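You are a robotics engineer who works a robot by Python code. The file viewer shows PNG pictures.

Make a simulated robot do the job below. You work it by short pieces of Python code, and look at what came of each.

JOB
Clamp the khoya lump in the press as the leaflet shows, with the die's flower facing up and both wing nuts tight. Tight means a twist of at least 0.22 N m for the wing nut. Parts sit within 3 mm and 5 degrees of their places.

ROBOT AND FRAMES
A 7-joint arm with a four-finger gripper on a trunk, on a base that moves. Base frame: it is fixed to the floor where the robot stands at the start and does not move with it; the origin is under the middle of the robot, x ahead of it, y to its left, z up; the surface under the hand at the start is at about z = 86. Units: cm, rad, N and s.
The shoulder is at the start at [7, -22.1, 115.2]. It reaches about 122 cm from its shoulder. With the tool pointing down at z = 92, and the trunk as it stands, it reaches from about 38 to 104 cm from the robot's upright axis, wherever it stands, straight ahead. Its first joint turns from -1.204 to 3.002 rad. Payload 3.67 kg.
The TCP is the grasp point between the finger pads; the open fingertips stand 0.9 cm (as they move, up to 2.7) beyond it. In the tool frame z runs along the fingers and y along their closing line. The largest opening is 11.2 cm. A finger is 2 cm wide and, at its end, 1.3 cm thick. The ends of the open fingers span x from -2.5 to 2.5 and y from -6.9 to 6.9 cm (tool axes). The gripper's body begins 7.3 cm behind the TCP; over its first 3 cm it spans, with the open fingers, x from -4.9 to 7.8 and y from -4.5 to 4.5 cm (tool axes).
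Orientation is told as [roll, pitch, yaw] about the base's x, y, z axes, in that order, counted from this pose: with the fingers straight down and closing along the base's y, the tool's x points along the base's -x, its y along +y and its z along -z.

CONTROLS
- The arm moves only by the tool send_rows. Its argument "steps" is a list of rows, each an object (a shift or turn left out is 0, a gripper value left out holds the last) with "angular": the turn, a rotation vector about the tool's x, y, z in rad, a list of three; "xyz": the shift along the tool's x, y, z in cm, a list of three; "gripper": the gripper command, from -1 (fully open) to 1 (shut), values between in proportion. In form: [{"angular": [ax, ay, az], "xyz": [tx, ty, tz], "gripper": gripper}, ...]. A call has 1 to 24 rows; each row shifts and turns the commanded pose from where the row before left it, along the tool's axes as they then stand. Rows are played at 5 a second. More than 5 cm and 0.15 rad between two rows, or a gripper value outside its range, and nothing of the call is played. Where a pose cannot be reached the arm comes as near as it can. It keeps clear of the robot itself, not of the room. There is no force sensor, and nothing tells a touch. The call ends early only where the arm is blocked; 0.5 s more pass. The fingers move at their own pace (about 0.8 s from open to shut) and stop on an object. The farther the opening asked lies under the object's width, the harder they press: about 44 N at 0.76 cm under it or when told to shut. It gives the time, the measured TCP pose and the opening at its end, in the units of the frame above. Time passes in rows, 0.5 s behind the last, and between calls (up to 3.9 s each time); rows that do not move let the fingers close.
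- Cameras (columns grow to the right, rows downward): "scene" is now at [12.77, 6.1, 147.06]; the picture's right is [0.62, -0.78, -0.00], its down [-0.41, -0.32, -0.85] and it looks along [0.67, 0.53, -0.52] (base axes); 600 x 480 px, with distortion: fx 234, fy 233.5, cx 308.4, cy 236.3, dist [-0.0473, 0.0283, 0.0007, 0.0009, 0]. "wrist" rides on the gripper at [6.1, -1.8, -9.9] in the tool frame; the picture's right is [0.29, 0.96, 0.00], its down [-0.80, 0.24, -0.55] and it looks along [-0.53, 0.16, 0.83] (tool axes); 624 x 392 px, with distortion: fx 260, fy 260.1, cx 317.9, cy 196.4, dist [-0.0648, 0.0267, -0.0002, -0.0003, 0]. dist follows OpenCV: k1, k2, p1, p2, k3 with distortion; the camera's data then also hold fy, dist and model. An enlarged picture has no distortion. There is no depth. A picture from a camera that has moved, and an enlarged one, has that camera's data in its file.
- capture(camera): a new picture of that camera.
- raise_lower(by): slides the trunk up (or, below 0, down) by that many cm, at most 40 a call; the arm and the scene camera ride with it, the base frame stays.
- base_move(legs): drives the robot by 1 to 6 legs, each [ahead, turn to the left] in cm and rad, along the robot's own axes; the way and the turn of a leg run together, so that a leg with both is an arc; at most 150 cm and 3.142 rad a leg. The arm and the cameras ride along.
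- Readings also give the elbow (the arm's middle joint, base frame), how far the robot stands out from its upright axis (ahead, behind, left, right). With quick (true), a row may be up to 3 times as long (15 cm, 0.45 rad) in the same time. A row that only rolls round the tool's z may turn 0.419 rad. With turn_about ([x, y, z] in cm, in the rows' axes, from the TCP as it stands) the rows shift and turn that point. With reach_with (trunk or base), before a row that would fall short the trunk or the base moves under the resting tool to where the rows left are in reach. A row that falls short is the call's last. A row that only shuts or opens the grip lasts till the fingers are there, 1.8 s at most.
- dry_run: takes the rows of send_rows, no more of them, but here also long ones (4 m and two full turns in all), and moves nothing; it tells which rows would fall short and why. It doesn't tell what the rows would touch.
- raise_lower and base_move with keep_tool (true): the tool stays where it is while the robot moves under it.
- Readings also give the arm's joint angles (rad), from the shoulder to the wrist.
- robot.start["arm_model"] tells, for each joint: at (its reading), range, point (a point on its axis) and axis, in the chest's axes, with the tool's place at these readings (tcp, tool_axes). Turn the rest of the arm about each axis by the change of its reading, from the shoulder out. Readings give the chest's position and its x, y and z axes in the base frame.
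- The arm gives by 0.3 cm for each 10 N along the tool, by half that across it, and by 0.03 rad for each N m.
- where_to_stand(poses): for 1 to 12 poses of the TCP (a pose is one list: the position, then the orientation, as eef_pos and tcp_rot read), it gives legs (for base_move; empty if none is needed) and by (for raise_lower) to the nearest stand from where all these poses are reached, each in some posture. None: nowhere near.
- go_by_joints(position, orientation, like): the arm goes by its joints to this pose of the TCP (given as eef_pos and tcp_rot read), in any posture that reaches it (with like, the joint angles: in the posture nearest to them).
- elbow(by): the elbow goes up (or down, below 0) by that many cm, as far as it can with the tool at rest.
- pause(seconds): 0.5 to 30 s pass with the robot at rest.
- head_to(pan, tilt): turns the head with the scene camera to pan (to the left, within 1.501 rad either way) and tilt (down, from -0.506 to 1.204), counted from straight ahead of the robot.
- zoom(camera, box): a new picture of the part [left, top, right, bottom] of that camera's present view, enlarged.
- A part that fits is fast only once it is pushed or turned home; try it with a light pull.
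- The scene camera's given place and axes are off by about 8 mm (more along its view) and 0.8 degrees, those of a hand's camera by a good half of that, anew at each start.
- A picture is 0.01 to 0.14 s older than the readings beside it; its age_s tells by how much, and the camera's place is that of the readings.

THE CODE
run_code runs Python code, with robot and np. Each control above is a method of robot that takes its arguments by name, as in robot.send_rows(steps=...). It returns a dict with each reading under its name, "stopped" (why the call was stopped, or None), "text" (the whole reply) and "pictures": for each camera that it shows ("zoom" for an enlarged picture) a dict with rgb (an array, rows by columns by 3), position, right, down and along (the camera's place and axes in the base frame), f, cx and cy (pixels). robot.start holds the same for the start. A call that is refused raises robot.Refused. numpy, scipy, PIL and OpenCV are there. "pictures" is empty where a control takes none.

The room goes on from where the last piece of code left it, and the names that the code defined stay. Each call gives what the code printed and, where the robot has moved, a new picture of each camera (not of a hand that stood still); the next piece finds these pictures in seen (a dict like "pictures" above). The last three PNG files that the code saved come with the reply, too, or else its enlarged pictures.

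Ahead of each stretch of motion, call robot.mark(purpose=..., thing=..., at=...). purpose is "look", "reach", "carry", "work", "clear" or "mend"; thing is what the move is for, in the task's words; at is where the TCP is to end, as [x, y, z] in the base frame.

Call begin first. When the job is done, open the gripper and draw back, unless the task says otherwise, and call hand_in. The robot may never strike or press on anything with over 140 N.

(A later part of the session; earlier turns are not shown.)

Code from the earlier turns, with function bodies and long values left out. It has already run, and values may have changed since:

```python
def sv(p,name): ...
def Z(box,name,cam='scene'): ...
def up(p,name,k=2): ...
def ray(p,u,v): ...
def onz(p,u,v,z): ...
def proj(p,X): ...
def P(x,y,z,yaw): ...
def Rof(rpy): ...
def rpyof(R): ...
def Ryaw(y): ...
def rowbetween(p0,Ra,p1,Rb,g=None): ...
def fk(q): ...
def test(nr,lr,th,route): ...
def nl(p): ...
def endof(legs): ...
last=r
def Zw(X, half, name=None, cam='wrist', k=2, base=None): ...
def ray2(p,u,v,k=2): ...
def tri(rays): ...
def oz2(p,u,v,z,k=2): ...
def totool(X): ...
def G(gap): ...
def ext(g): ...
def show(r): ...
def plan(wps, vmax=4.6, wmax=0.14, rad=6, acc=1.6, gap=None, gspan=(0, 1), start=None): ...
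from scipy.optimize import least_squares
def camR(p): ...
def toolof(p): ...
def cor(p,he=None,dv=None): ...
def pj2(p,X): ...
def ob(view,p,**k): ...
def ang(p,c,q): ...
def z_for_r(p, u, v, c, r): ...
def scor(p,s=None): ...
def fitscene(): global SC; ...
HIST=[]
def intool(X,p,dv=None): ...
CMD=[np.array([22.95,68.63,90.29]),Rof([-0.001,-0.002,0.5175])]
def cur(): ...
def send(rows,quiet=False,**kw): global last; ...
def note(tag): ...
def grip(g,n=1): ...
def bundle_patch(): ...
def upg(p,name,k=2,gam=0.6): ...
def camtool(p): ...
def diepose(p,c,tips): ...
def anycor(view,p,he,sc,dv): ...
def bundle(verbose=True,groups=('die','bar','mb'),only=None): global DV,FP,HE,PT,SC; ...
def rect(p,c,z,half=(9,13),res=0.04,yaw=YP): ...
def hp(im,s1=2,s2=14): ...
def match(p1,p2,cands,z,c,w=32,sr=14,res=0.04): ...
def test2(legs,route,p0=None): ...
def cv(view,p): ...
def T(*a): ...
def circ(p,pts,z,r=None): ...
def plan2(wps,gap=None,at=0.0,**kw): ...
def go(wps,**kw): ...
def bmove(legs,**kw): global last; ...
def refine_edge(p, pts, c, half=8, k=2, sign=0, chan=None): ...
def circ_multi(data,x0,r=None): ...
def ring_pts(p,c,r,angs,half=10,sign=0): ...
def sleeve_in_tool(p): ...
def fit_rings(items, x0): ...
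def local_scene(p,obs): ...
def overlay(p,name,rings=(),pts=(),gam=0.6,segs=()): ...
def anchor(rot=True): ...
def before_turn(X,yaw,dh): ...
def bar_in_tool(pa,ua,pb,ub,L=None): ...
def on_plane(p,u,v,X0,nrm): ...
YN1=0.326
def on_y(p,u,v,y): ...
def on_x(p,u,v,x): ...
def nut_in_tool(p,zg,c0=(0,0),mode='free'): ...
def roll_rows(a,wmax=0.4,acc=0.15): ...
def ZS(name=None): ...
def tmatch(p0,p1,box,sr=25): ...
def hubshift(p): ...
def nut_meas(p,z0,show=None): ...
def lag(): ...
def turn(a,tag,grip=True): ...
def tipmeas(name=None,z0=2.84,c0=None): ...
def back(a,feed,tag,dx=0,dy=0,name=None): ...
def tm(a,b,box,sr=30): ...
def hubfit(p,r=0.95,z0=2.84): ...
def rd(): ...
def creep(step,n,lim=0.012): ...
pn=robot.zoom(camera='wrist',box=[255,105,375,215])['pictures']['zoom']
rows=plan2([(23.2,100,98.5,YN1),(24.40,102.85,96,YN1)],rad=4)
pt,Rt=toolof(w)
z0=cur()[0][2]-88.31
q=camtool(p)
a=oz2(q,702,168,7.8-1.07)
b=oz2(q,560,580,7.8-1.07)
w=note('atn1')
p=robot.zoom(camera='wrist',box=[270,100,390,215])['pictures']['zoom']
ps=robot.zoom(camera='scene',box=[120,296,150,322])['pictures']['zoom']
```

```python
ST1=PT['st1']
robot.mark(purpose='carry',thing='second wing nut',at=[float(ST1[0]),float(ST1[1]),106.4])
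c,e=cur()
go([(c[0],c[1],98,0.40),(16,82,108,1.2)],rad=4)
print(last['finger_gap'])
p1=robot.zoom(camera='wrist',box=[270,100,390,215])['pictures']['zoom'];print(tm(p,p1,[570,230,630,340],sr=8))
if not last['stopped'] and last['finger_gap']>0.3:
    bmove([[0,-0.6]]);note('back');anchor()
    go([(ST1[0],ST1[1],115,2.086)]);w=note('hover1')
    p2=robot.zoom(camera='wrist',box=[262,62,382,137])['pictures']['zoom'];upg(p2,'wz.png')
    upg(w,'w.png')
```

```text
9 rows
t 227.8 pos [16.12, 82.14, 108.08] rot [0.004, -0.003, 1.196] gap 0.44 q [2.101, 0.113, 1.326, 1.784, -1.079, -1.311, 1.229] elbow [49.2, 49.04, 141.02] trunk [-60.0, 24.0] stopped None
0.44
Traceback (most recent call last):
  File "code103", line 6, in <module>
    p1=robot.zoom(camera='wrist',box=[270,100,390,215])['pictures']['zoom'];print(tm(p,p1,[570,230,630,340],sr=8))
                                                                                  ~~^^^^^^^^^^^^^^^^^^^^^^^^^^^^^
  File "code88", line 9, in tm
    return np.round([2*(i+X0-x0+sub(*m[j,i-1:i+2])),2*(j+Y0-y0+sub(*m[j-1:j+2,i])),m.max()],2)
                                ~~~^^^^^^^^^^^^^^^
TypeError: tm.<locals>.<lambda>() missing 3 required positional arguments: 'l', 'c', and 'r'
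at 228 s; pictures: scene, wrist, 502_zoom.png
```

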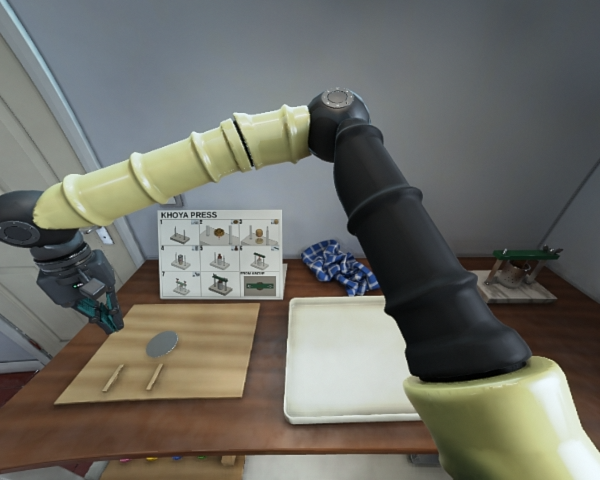

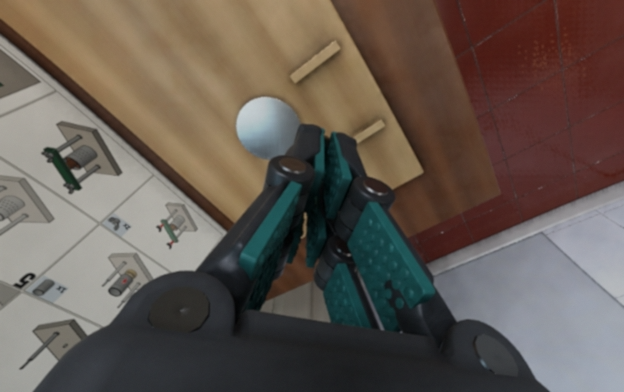

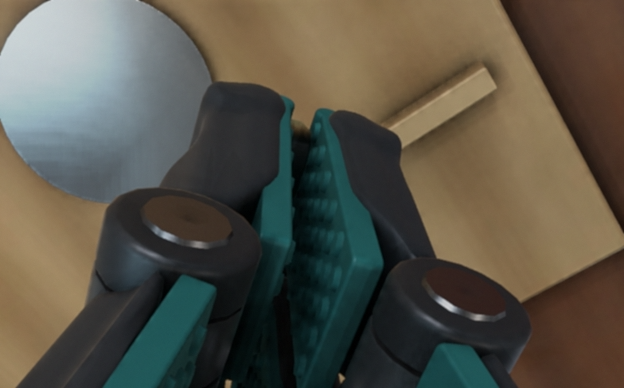

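```python
bmove([[0,-0.6]]);note('back');anchor()
if not last['stopped']:
    go([(ST1[0],ST1[1],115,2.086)]);w=note('hover1')
    p2=robot.zoom(camera='wrist',box=[262,62,382,137])['pictures']['zoom'];upg(p2,'wz.png')
    upg(w,'w.png')
```

```text
t 229.9 pos [45.63, 61.23, 107.94] rot [0.0, -0.002, 0.595] gap 0.44 q [2.103, 0.112, 1.325, 1.785, -1.077, -1.307, 1.229] elbow [54.27, 14.81, 140.92] trunk [-60.0, 24.0] stopped None
[-2.98, 24.13, 0.287] [[0.9597, 0.2811, -0.0001], [-0.2811, 0.9597, -0.0003], [0.0, 0.0004, 1.0]]
back cmd [ 45.633  61.449 108.   ] [0.  0.  0.6] | d eef [-0.003 -0.219 -0.06 ] cam [ 0.005 -0.337  0.09 ] fk [-0.094 -0.241 -0.034] | drot [0.0, -0.002, -0.005] [-0.0011, -0.0028, -0.0046] [0.001, -0.0028, -0.0036]
18 rows
t 234.0 pos [91.37, 6.16, 115.02] rot [0.0, -0.001, 2.08] gap 0.44 q [1.997, 0.862, 1.316, 1.297, -1.328, -1.716, -1.379] elbow [53.03, -21.81, 129.43] trunk [-60.0, 24.0] stopped None
hover1 cmd [ 91.374   6.25  115.   ] [0.    0.    2.086] | d eef [-0.004 -0.09   0.02 ] cam [-0.018 -0.026 -0.025] fk [ 0.083 -0.053 -0.008] | drot [0.0, -0.001, -0.006] [-0.0002, -0.0001, -0.0051] [0.0005, 0.0008, -0.0037]
at 234 s; pictures: scene, wrist, wz.png, w.png
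```

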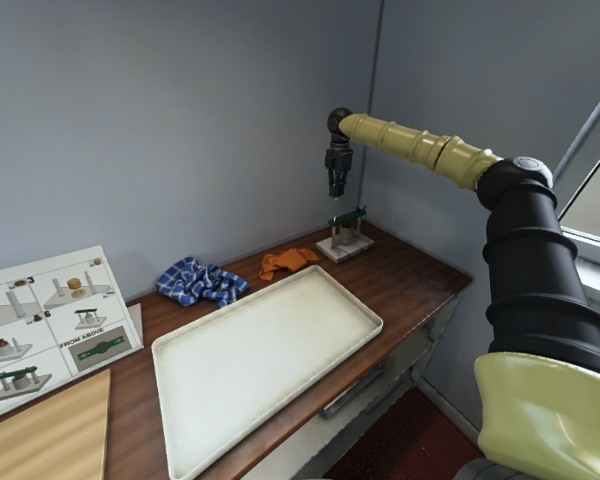

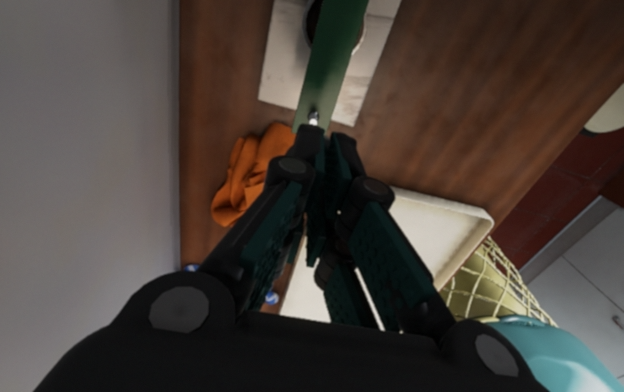

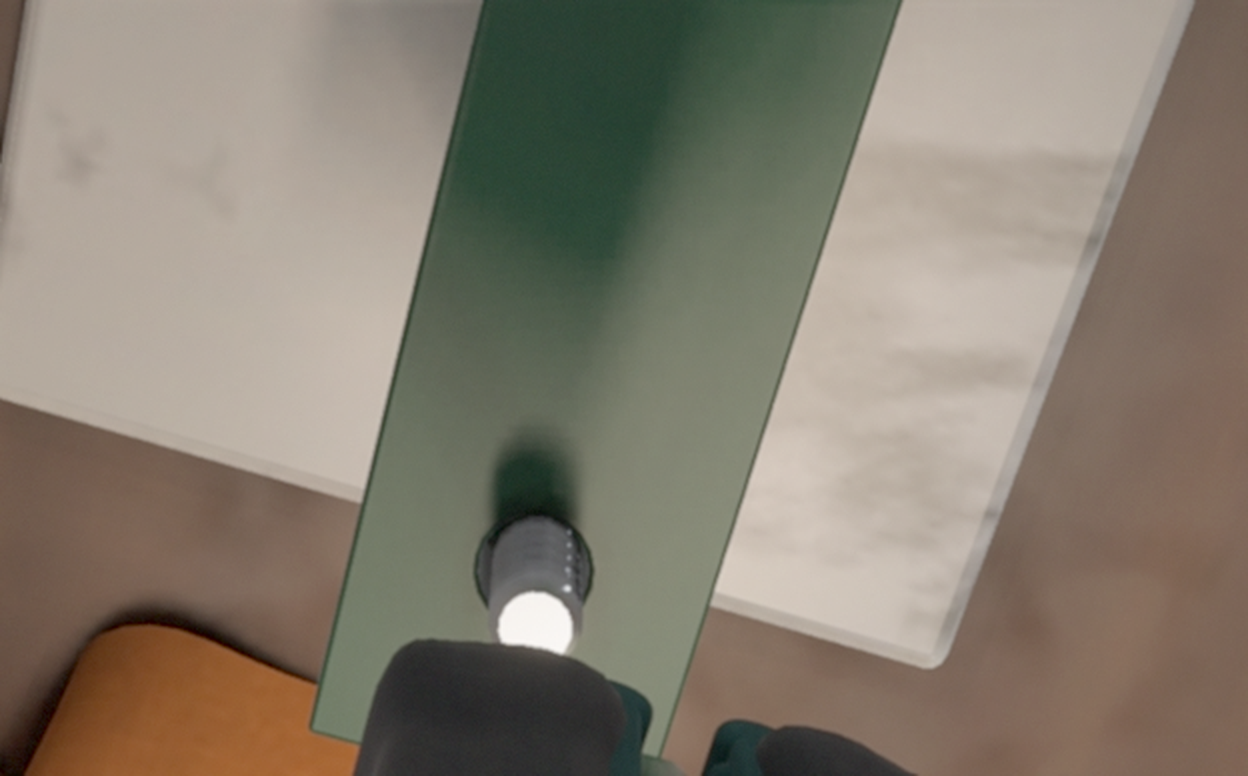

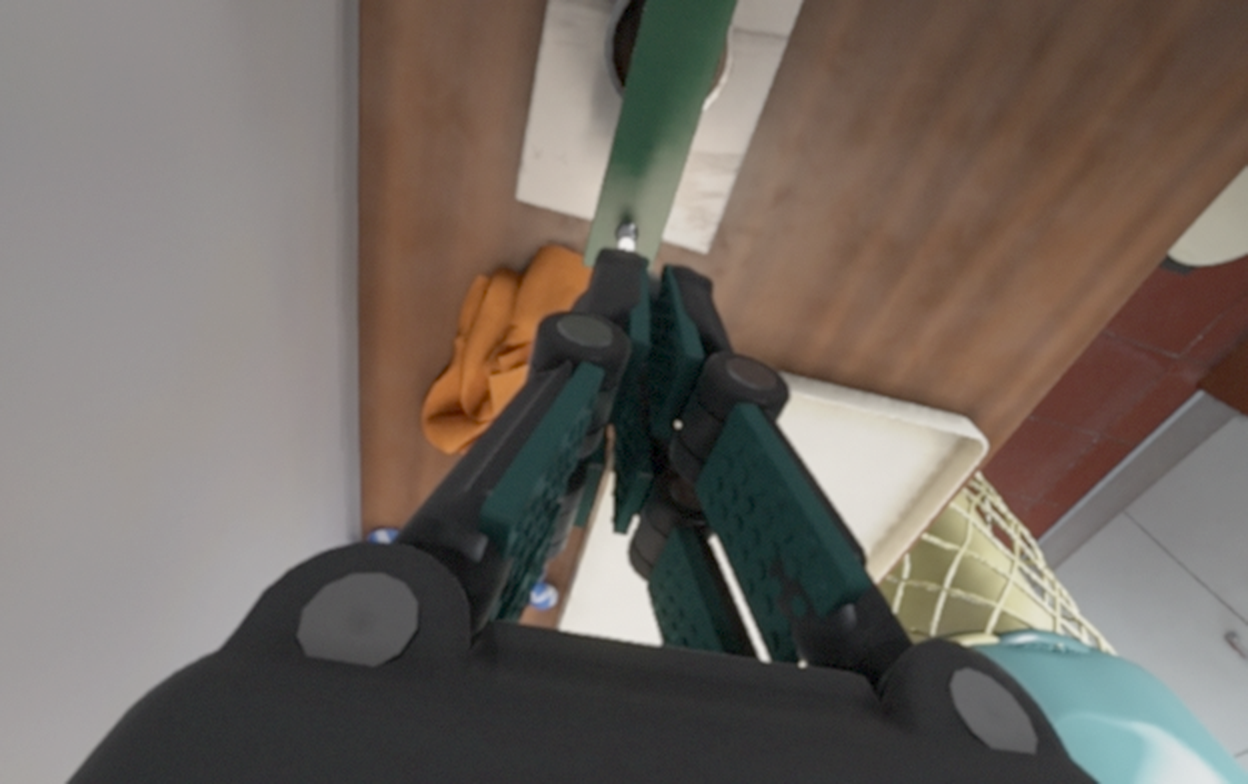

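```python
q=camtool(p2);zt=115.0-ST1[2]
c=oz2(q,535.5,625,zt);ang=np.radians(np.arange(-110,80,12))
for half in (8,5):
    pts=ring_pts(q,c,0.305,ang,half=half,sign=-1);X=np.array([oz2(q,u,v,zt)[:2] for u,v in pts])
    s_=least_squares(lambda x:np.linalg.norm(X-x[:2],axis=1)-x[2],np.r_[c[:2],0.3],loss='cauchy',f_scale=0.01);c=np.r_[s_.x[:2],zt]
print('tip',s_.x,np.median(abs(s_.fun)))
TIP=c.copy()
bc=oz2(q,309,730,zt+1.85);print('bar corner rel',bc-c,'hole',oz2(q,534,571,zt+1.85)-c)
mc=oz2(q,939,670,115-88.5);print('marble corner rel',mc-c)
pt,Rt=toolof(w);print('world',CMD[0]+Rt@c-ST1, CMD[1]@c)
p3=robot.zoom(camera='wrist',box=[255,100,375,215])['pictures']['zoom'] 
pp=robot.zoom(camera='wrist',box=[270,100,390,215])['pictures']['zoom'];upg(pp,'wz.png')
SB1=[322,190,350,228];ps=robot.zoom(camera='scene',box=SB1)['pictures']['zoom'];upg(ps,'sz.png')
```

```text
tip [-0.094 -0.087  0.305] 0.0011287989409668187
bar corner rel [-2.067 -1.567  1.85 ] hole [-0.084  0.006  1.85 ]
marble corner rel [-3.64   6.96  15.121]
world [0.031 0.126 0.   ] [  0.029   0.125 -11.379]
at 234 s; pictures: wz.png, sz.png
```

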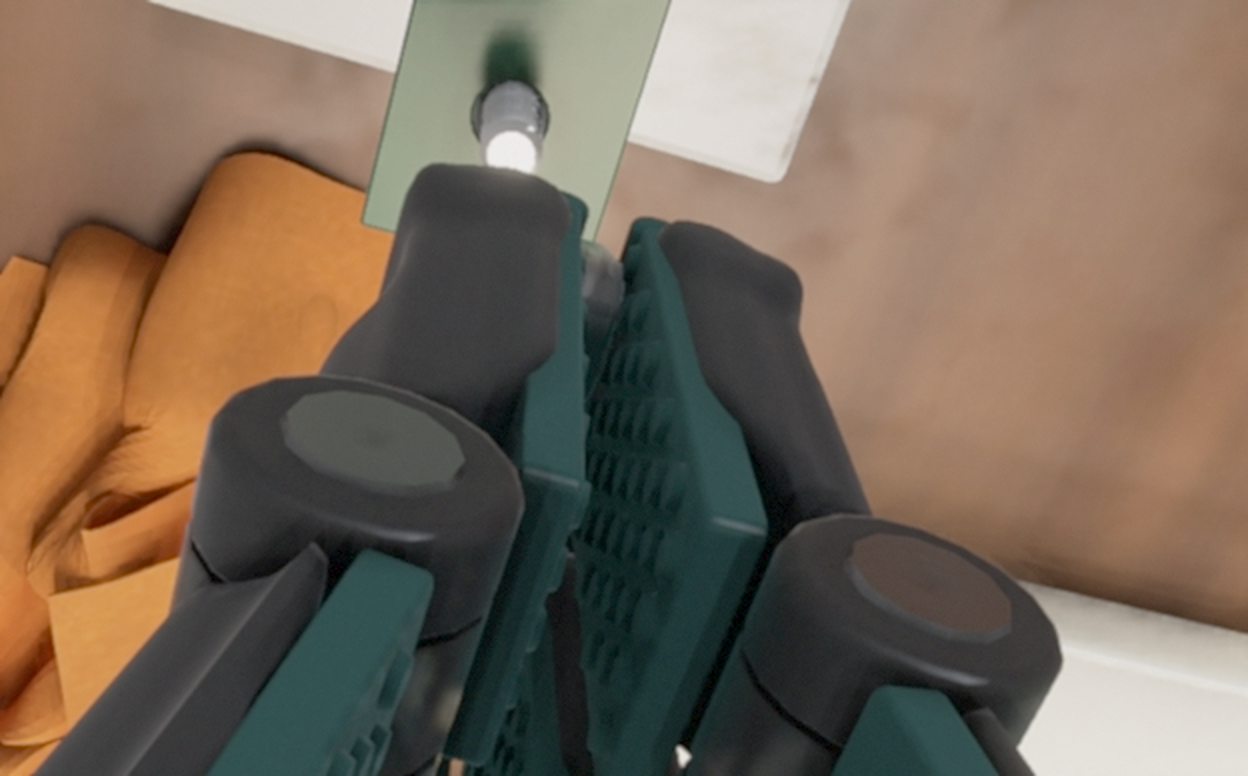

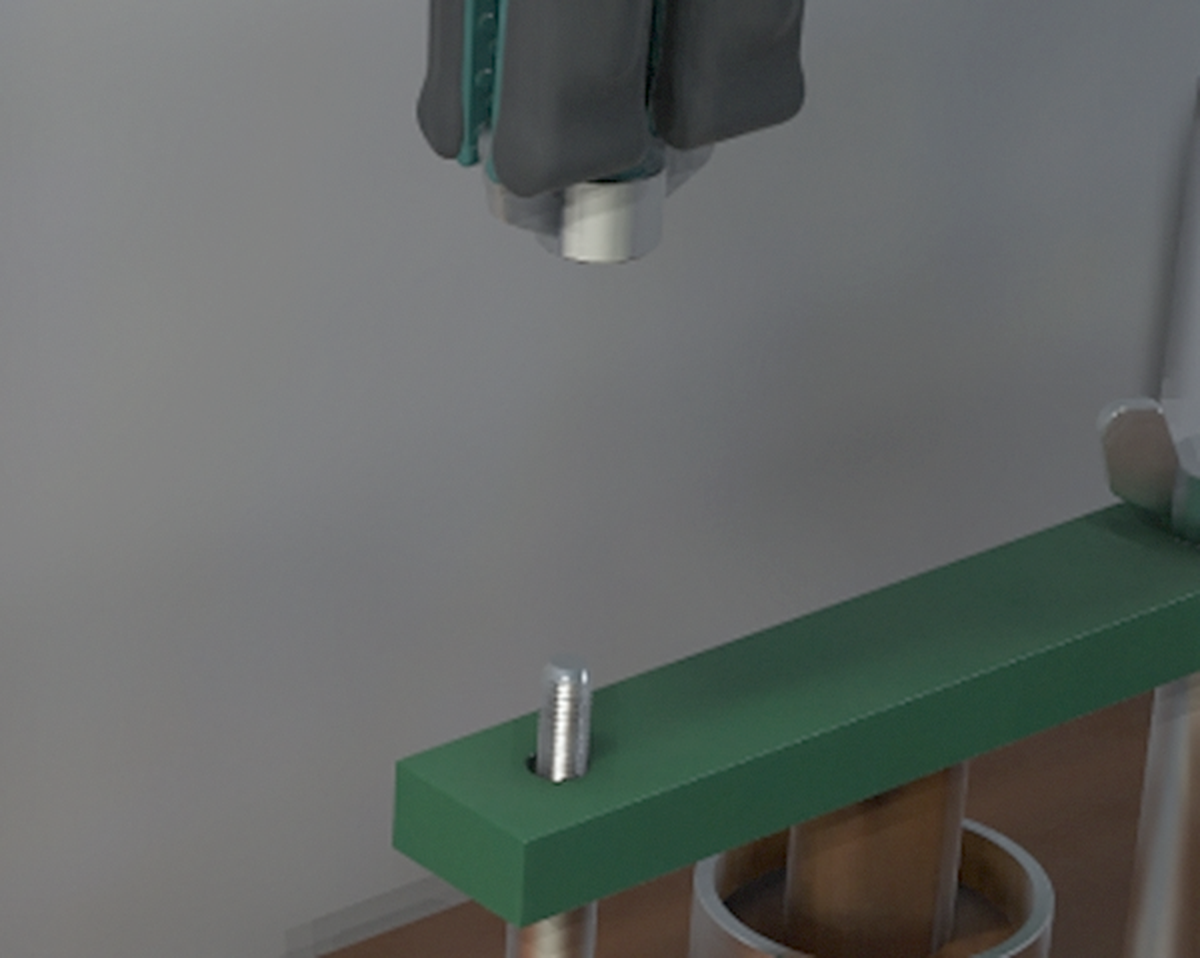

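```python
MC1=mc-TIP
pm0=robot.zoom(camera='wrist',box=[235,60,375,148])['pictures']['zoom'];upg(pm0,'m0.png')
t=CMD[0]+CMD[1]@np.array([-0.134,-0.087,0])
go([(t[0],t[1],108.05,2.086)],vmax=2.5,acc=0.8);w=note('above1')
pm1=robot.zoom(camera='wrist',box=[222,72,382,172])['pictures']['zoom'];upg(pm1,'m1.png')
SBOX=[321,203,349,225.4];s=ZS('sz.png')
```

```text
5 rows
t 236.2 pos [91.41, 6.32, 108.06] rot [-0.001, 0.001, 2.088] gap 0.44 q [1.918, 0.89, 1.314, 1.353, -1.363, -1.634, -1.363] elbow [53.18, -22.63, 126.8] trunk [-60.0, 24.0] stopped None
above1 cmd [ 91.383   6.41  108.05 ] [0.    0.    2.086] | d eef [ 0.027 -0.09   0.01 ] cam [ 0.124 -0.053  0.064] fk [-0.004  0.068 -0.003] | drot [-0.001, 0.001, 0.002] [-0.0011, -0.0019, 0.0034] [0.0007, -0.001, 0.0047]
at 236 s; pictures: scene, wrist, m0.png, m1.png, sz.png
```

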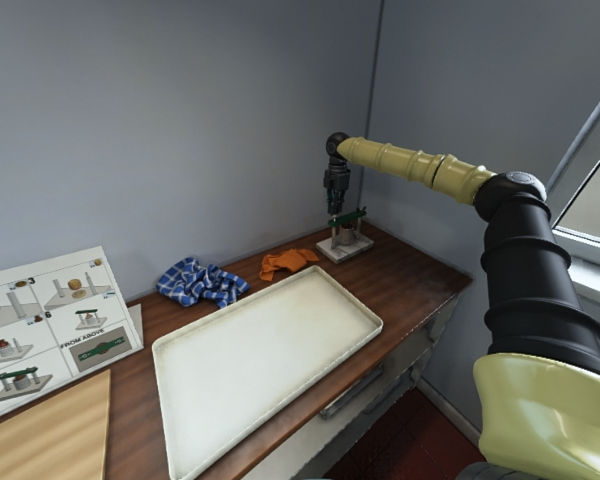

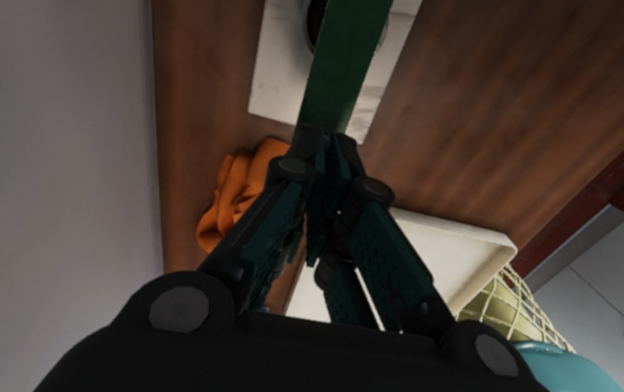

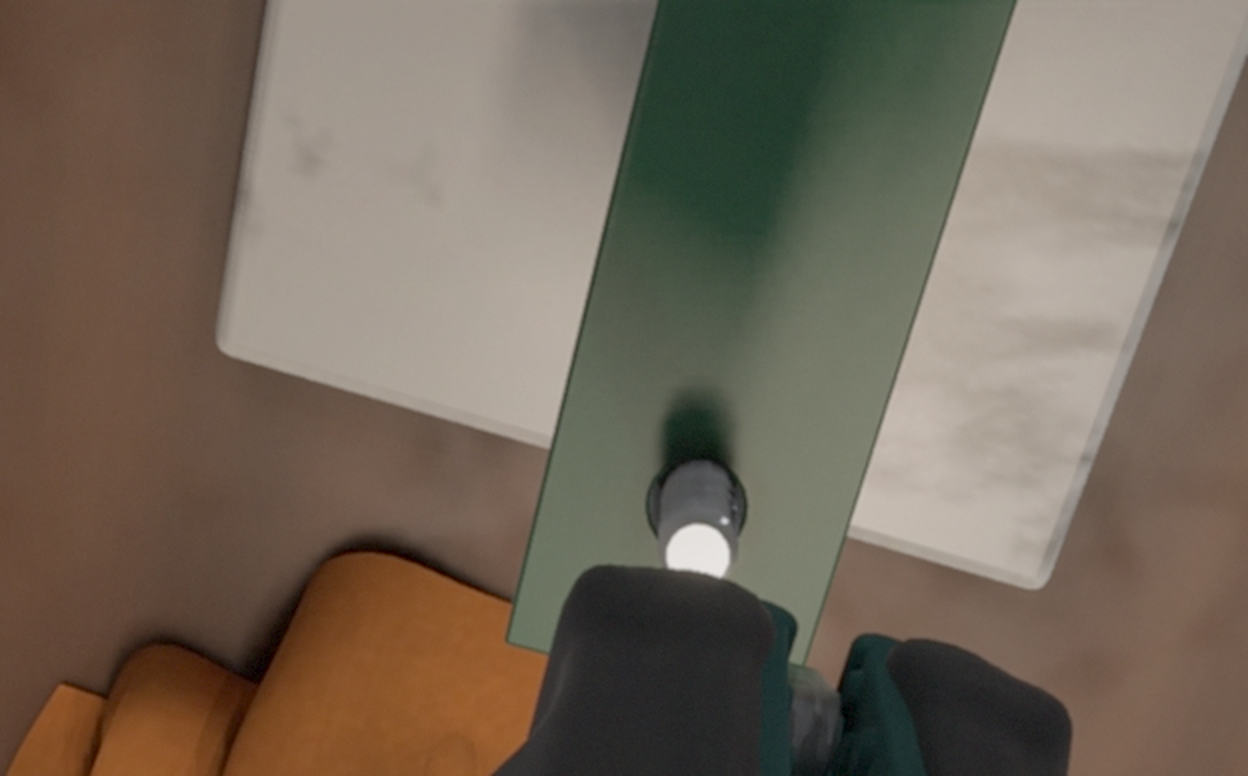

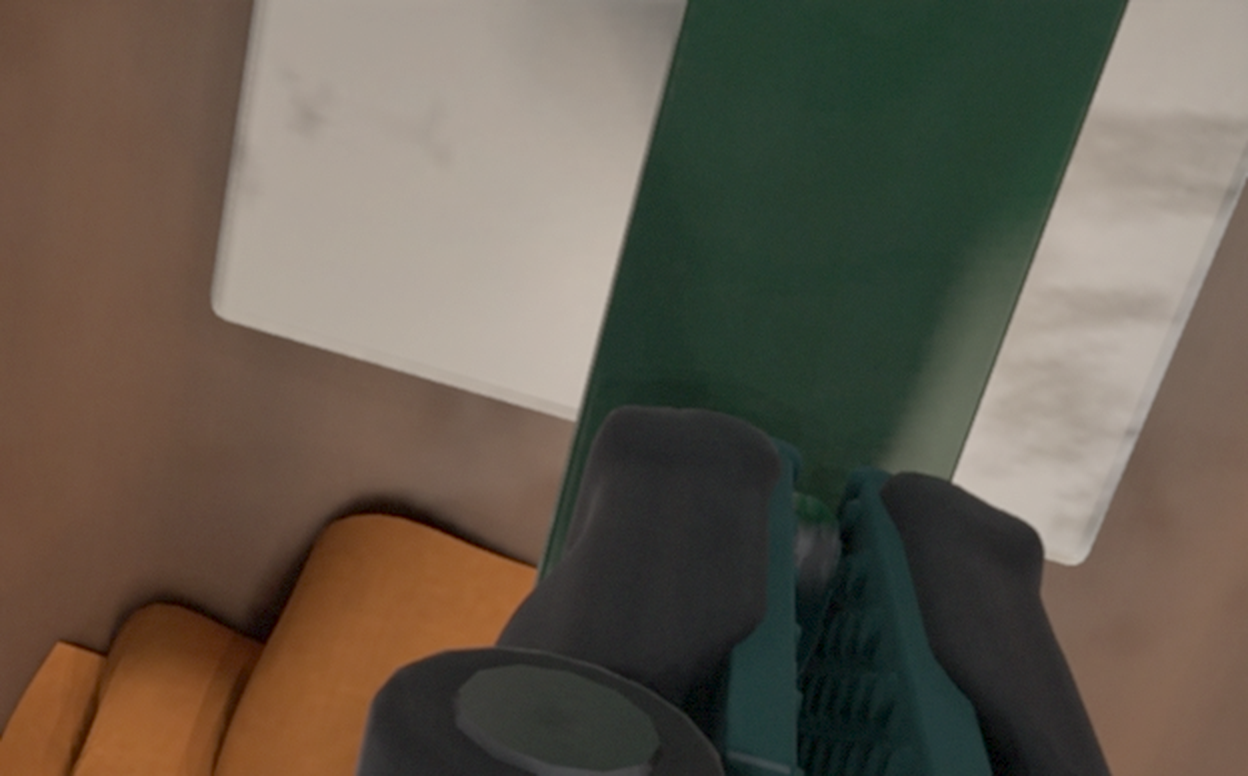

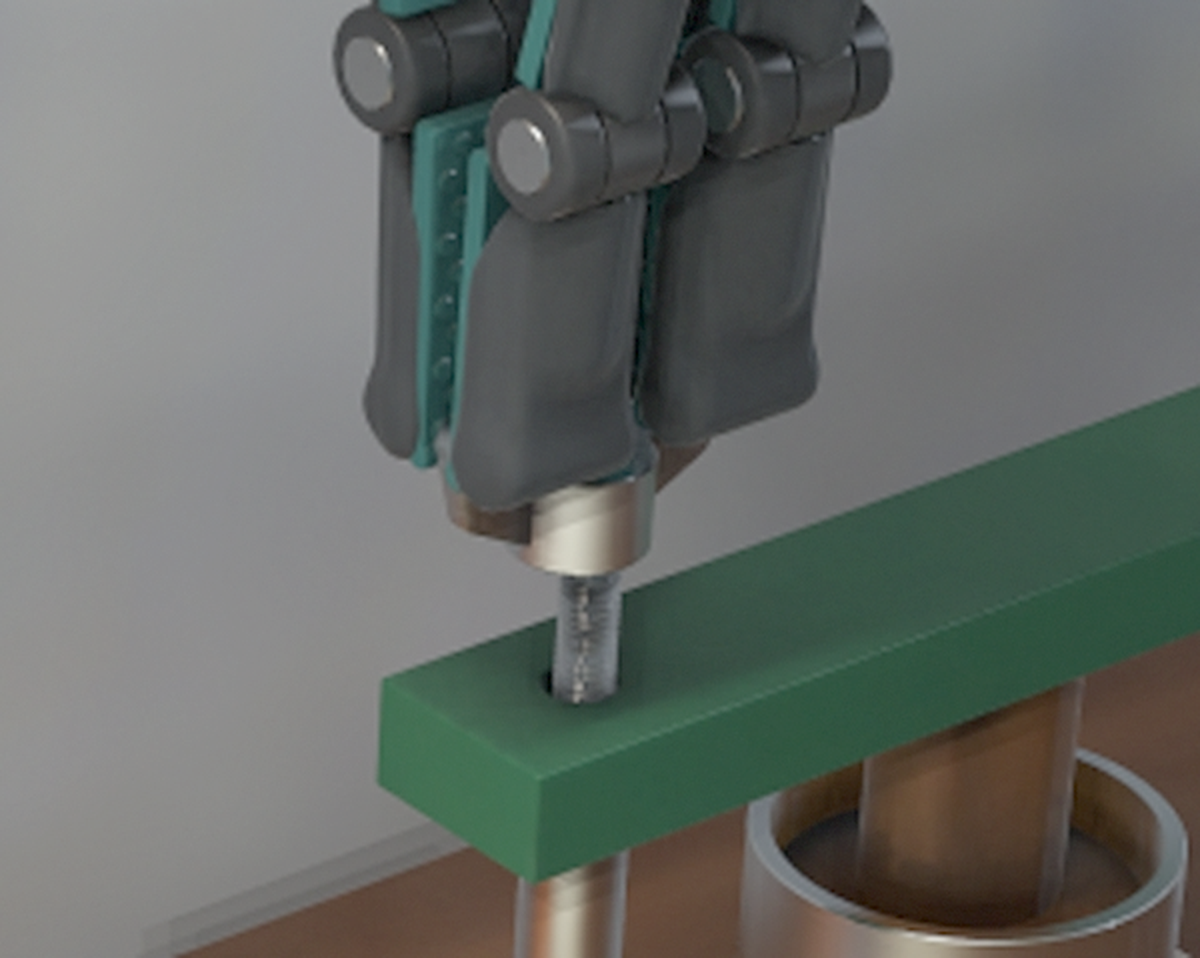

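```python
def edge_line(p,a,b,n=14,half=8):
    a=np.array(a,float);b=np.array(b,float);d=(b-a)/np.linalg.norm(b-a);nn=np.array([-d[1],d[0]]);out=[]
    for t in np.linspace(0,1,n):
        x=a+t*(b-a);out.append(refine_edge(p,[x],x-1000*nn,half=half)[0])
    return np.array(out)
def onplane(p,pts,z): 
    q=camtool(p);return np.array([oz2(q,u,v,z)[:2] for u,v in pts])
def feats(p,h,E):
    zb=h-101.8;zm=h-88.35
    L=onplane(p,edge_line(p,*E[0]),zb);R_=onplane(p,edge_line(p,*E[1]),zb)
    M=onplane(p,np.r_[edge_line(p,*E[2]),edge_line(p,*E[3],n=5)],zm);ML=onplane(p,edge_line(p,*E[4]),zm);MR=onplane(p,edge_line(p,*E[5]),zm)
    f=lambda X:np.polyfit(X[:,0],X[:,1],1)
    return dict(barL=f(L),barR=f(R_),end=np.polyfit(M[:,1],M[:,0],1),mL=f(ML),mR=f(MR))
E0=[((650,30),(515,615)),((1008,30),(812,640)),((250,363),(530,441)),((865,542),(1015,584)),((262,30),(220,320)),((1235,90),(1060,560))]
E1=[((680,30),(580,405)),((1117,30),(962,460)),((240,328),(560,415)),((1050,560),(1068,564)),((250,30),(214,285)),((1240,195),(1095,540))]
f0=feats(pm0,115.0,E0);f1=feats(pm1,108.07,E1)
for k in f0: print(k,f0[k].round(4),f1[k].round(4),(f1[k]-f0[k]).round(4))
print(TIP)
g=s['rgb'].astype(float)
from PIL import Image
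Image.fromarray(s['rgb'][230:370,230:360]).resize((1040,1120),Image.BICUBIC).save('c.png')
```

```text
barL [-0.012 -1.682] [ 0.006 -1.575] [0.018 0.107]
barR [-0.001  1.477] [0.    1.634] [0.002 0.157]
end [ 0.005 -3.844] [-0.004 -3.634] [-0.008  0.21 ]
mL [-0.007 -7.058] [ 0.003 -6.902] [0.01  0.156]
mR [-0.004  6.923] [0.011 7.071] [0.015 0.147]
[-0.094 -0.087 11.379]
at 236 s; pictures: c.png
```

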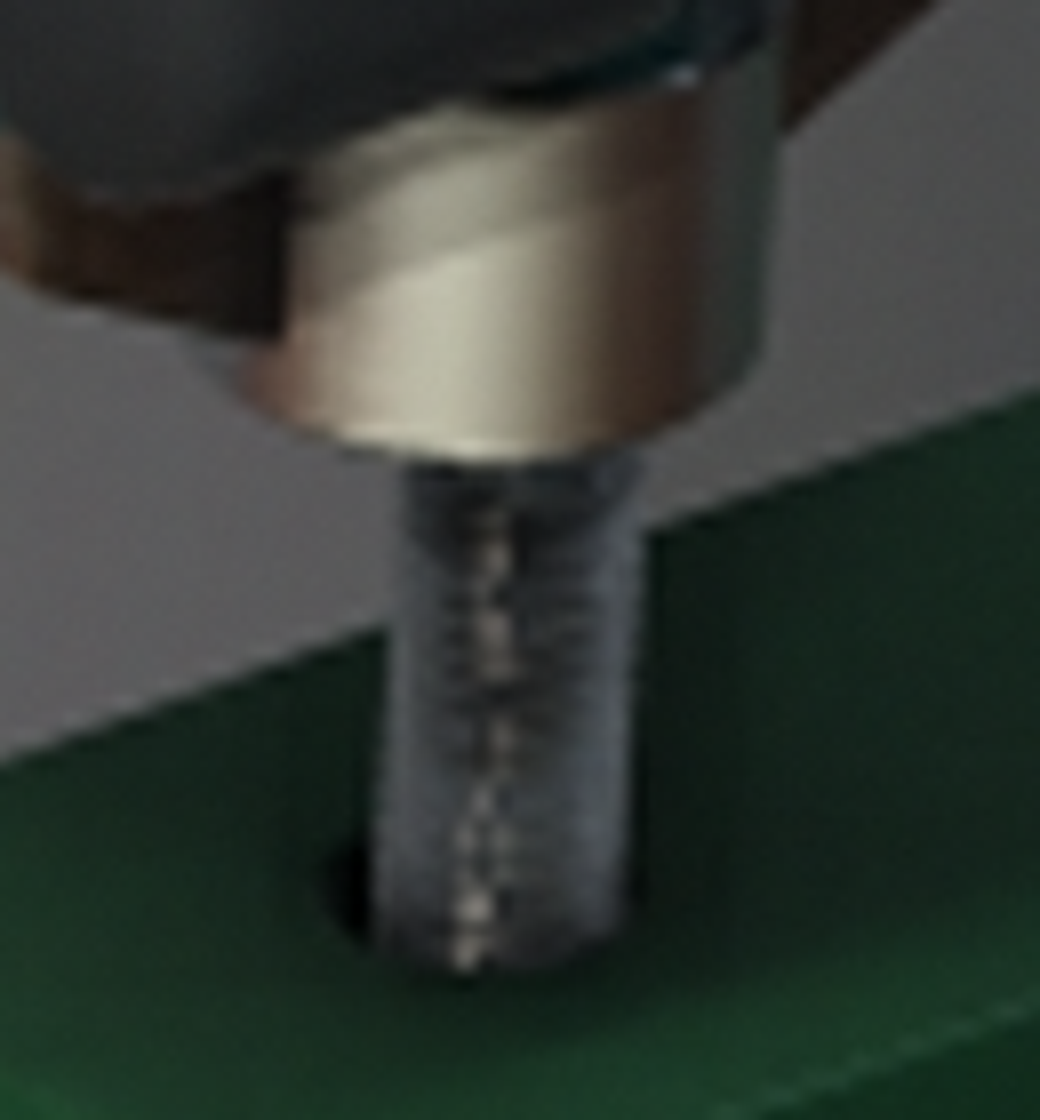

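```python
send([dict(xyz=[0.15,0.10,0.25])]);w=note('above1b')
pm2=robot.zoom(camera='wrist',box=[222,72,382,172])['pictures']['zoom']
f2=feats(pm2,107.82,E1)
for k in f0: print(k,(f2[k]-f0[k]).round(4))
s=ZS();Image.fromarray(s['rgb'][230:370,230:360]).resize((1040,1120),Image.BICUBIC).save('c.png')
```

```text
t 236.8 pos [91.38, 6.28, 107.94] rot [-0.001, -0.001, 2.088] gap 0.44 q [1.916, 0.892, 1.312, 1.353, -1.365, -1.63, -1.365] elbow [53.09, -22.78, 126.26] trunk [-60.0, 24.0] stopped None
above1b cmd [ 91.37   6.23 107.8 ] [0.    0.    2.086] | d eef [0.01 0.05 0.14] cam [0.136 0.017 0.185] fk [ 0.095  0.066 -0.026] | drot [-0.001, -0.001, 0.002] [0.0004, -0.0016, 0.0033] [-0.0001, -0.0003, 0.0043]
barL [0.035 0.024]
barR [-0.005  0.076]
end [-0.007  0.204]
mL [0.005 0.114]
mR [0.02  0.025]
at 237 s; pictures: scene, wrist, c.png
```

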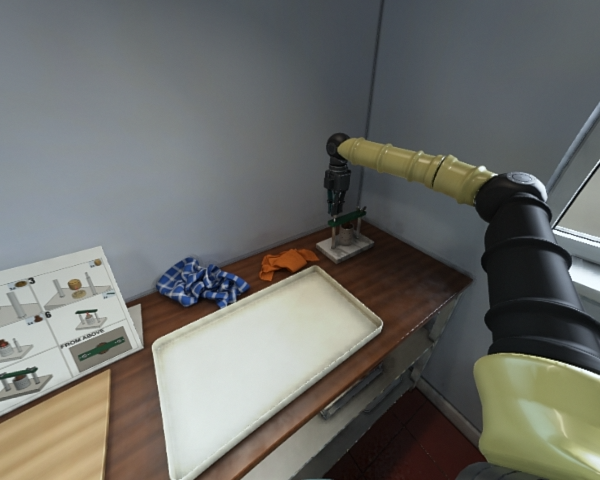

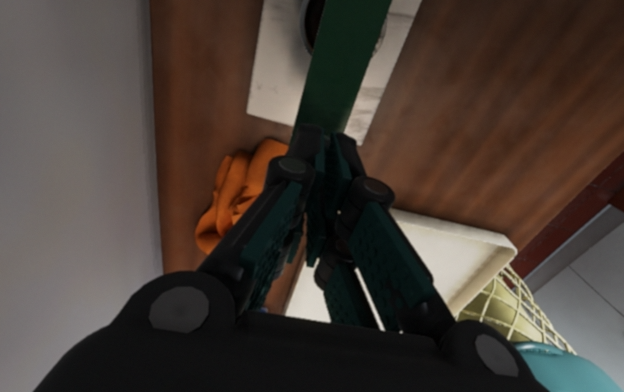

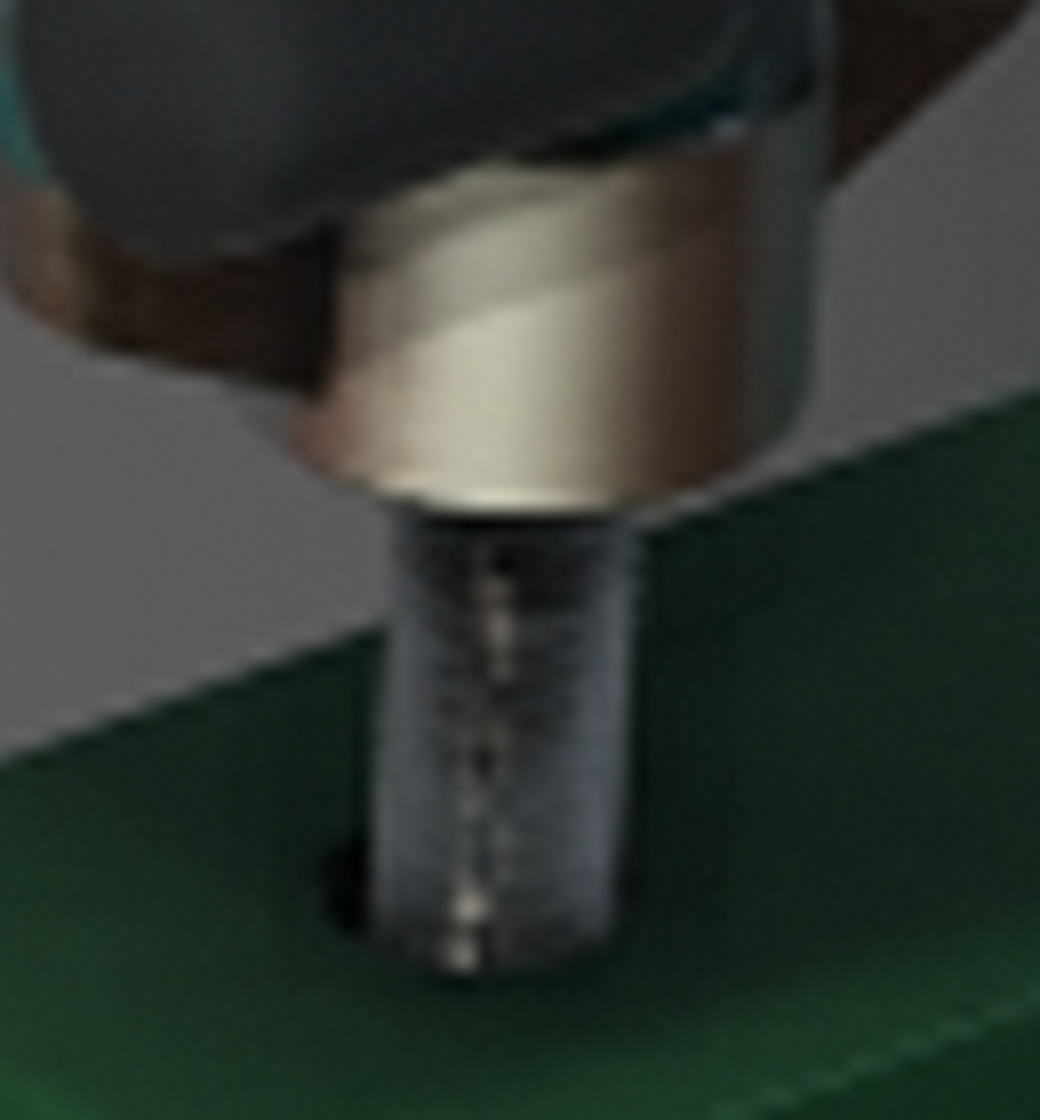

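```python
send([dict(xyz=[0.02,0,0.3]),dict(xyz=[0,0,0.35])]);w=note('on1')
dz=np.mean([HIST[-1][k][2] for k in ('eef','cam','fk')])-cur()[0][2];print(dz)
if dz<0.22:
    send([dict(xyz=[0,0,0.35]),dict(xyz=[0,0,0.35]),dict(xyz=[0,0,0.32])]);w=note('on2')
    dz=np.mean([HIST[-1][k][2] for k in ('eef','cam','fk')])-cur()[0][2];print(dz)
s=ZS('sz.png')
```

```text
t 237.6 pos [91.46, 6.22, 107.18] rot [-0.003, 0.002, 2.088] gap 0.44 q [1.913, 0.895, 1.306, 1.36, -1.367, -1.62, -1.363] elbow [53.34, -22.82, 126.15] trunk [-60.0, 24.0] stopped None
on1 cmd [ 91.38    6.213 107.15 ] [0.    0.    2.086] | d eef [0.08  0.007 0.03 ] cam [-0.088  0.022  0.074] fk [0.017 0.07  0.008] | drot [-0.003, 0.002, 0.002] [-0.0021, 0.0012, 0.0055] [-0.001, 0.001, 0.0048]
0.03716752828309211
t 238.3 pos [91.52, 6.08, 106.51] rot [-0.003, 0.002, 2.088] gap 0.44 q [1.908, 0.895, 1.299, 1.361, -1.37, -1.609, -1.363] elbow [52.91, -22.93, 125.97] trunk [-60.0, 24.0] stopped None
on2 cmd [ 91.38    6.213 106.13 ] [0.    0.    2.086] | d eef [ 0.14  -0.133  0.38 ] cam [ 0.12  -0.169  0.465] fk [0.094 0.049 0.361] | drot [-0.003, 0.002, 0.002] [-0.0023, 0.0026, 0.0033] [-0.0014, 0.0037, 0.0043]
0.4017572673768939
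at 238 s; pictures: scene, wrist, sz.png
```

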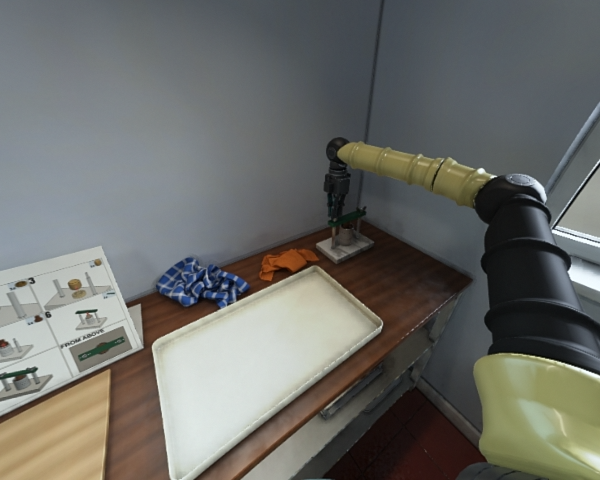

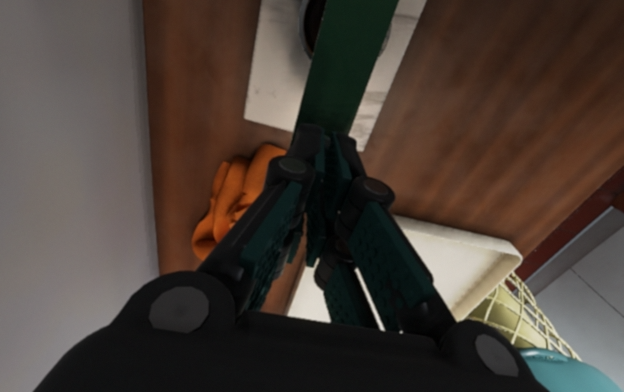

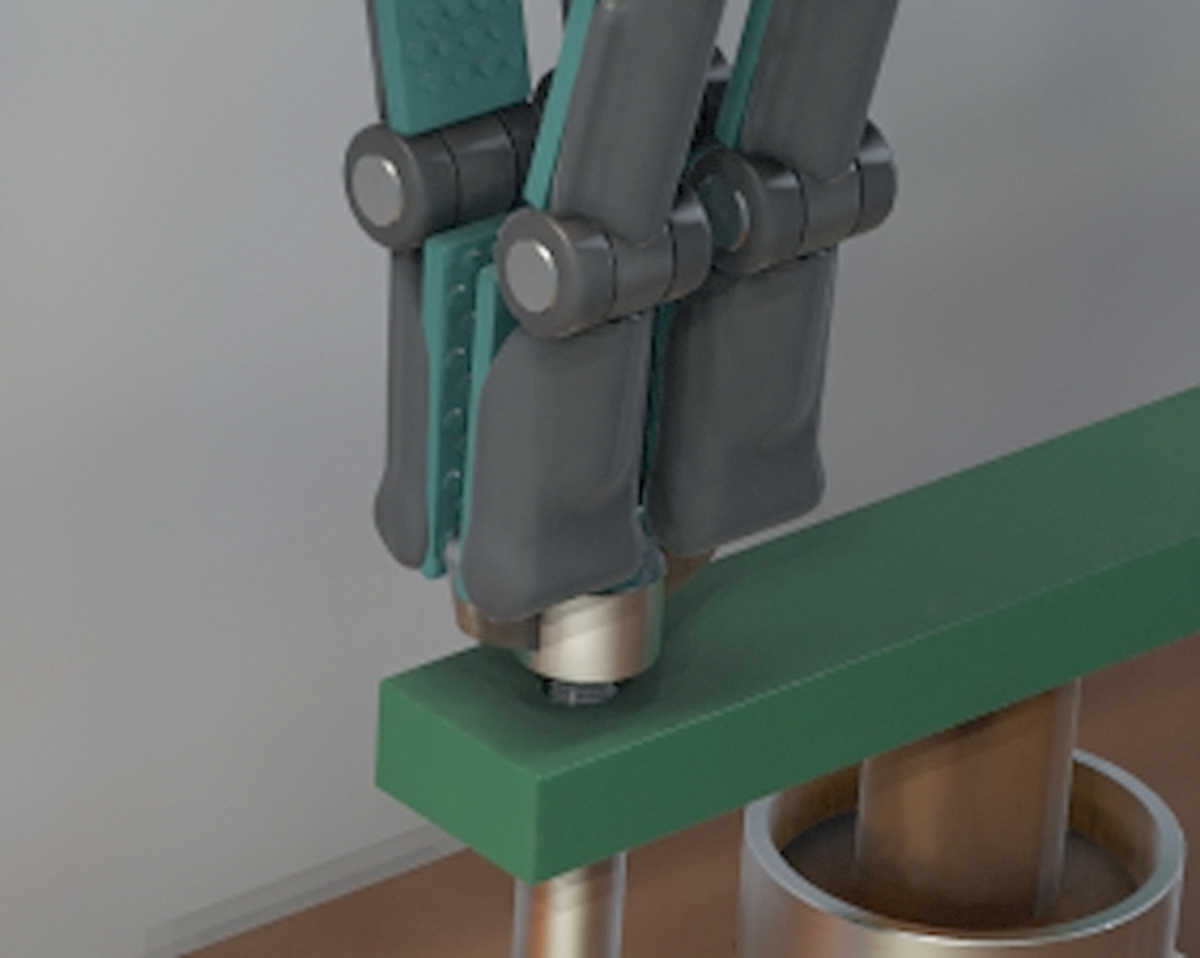

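```python
robot.mark(purpose='work',thing='second wing nut',at=[float(CMD[0][0]),float(CMD[0][1]),106.1])
zm=lambda:float(np.mean([HIST[-1][k][2] for k in ('eef','cam','fk')]))
w=turn(np.pi,'U1',grip=False);z1=zm();sA=ZS()
send([dict(xyz=[0,0,-0.35]),dict(xyz=[0,0,-0.3])],quiet=True);note('pull');z2=zm();sB=ZS('sz.png')
print(z1,z2,cur()[0][2],tmatch(sA,sB,[540,600,670,690]),tmatch(sA,sB,[360,660,470,820]))
```

```text
U1 cmd [ 91.38    6.213 106.13 ] [ 0.     0.    -1.056] | d eef [-0.09   0.107  0.46 ] cam [-0.111  0.009  0.425] fk [-0.013  0.093  0.338] | drot [0.006, 0.001, 0.0026] [0.0045, -0.0003, 0.0025] [0.0039, 0.0027, 0.002]
  gap 0.44 lag 0.0024 stopped None
pull cmd [ 91.38    6.213 106.78 ] [ 0.     0.    -1.056] | d eef [-0.08   0.107 -0.19 ] cam [ 0.03   0.129 -0.243] fk [ 0.034  0.074 -0.34 ] | drot [0.002, 0.004, 0.0016] [0.0028, 0.0022, -0.0002] [0.0015, 0.0028, 0.0009]
106.53760551308334 106.52228003239019 106.78000000000002 (array([-2.534, -3.644]), 0.9979094862937927) (array([-2.47 , -3.106]), 0.9968321919441223)
at 241 s; pictures: scene, wrist, sz.png
```

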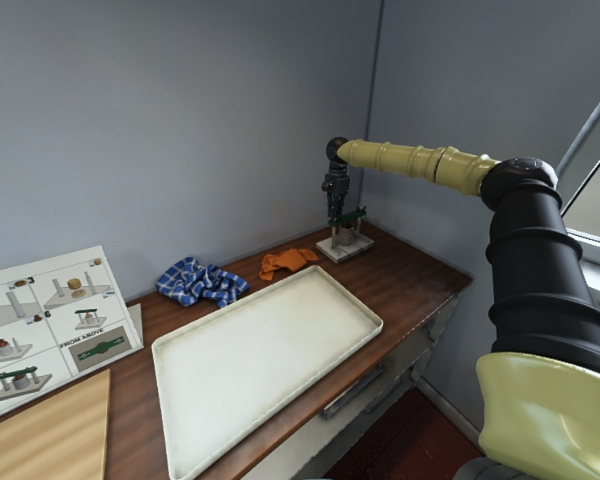

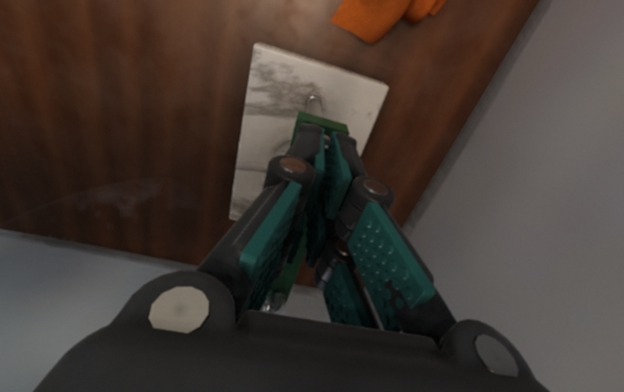

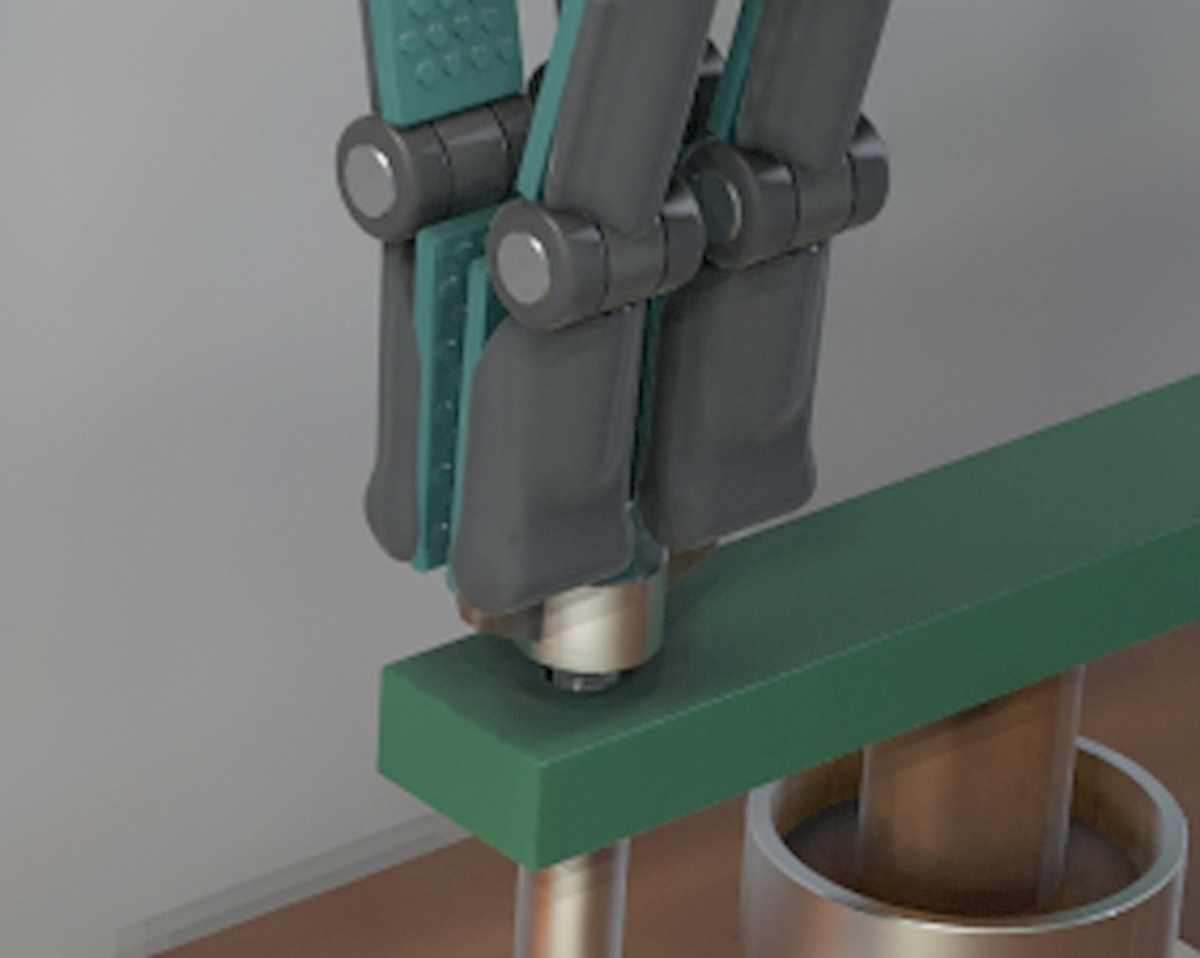

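```python
rr=roll_rows(-np.pi)
send([dict(xyz=[0,0,0.3],gripper=G(5.5)),dict(),dict()]+rr,quiet=True);note('V1');print(last['finger_gap'])
print(tipmeas('tip.png'))
p=Z([255,105,375,215],'wz.png','wrist');print(nut_meas(p,2.84)[:2]);sV1=ZS('sz.png')
```

```text
V1 cmd [ 91.38    6.213 106.48 ] [0.    0.    2.086] | d eef [-0.02  -0.053  0.13 ] cam [-0.054  0.017  0.206] fk [0.086 0.042 0.293] | drot [0.001, -0.004, 0.003] [0.0013, -0.0031, 0.0023] [0.001, -0.0023, 0.003]
5.45
{'hub': array([ 0.054, -0.12 ,  0.887]), 'tip': array([ 0.02 , -0.113,  0.288]), 'prot': 0.066}
(array([ 0.054, -0.118,  0.921]), np.float64(0.0010395243685446531))
at 244 s; pictures: scene, wrist, tip.png, wz.png, sz.png
```

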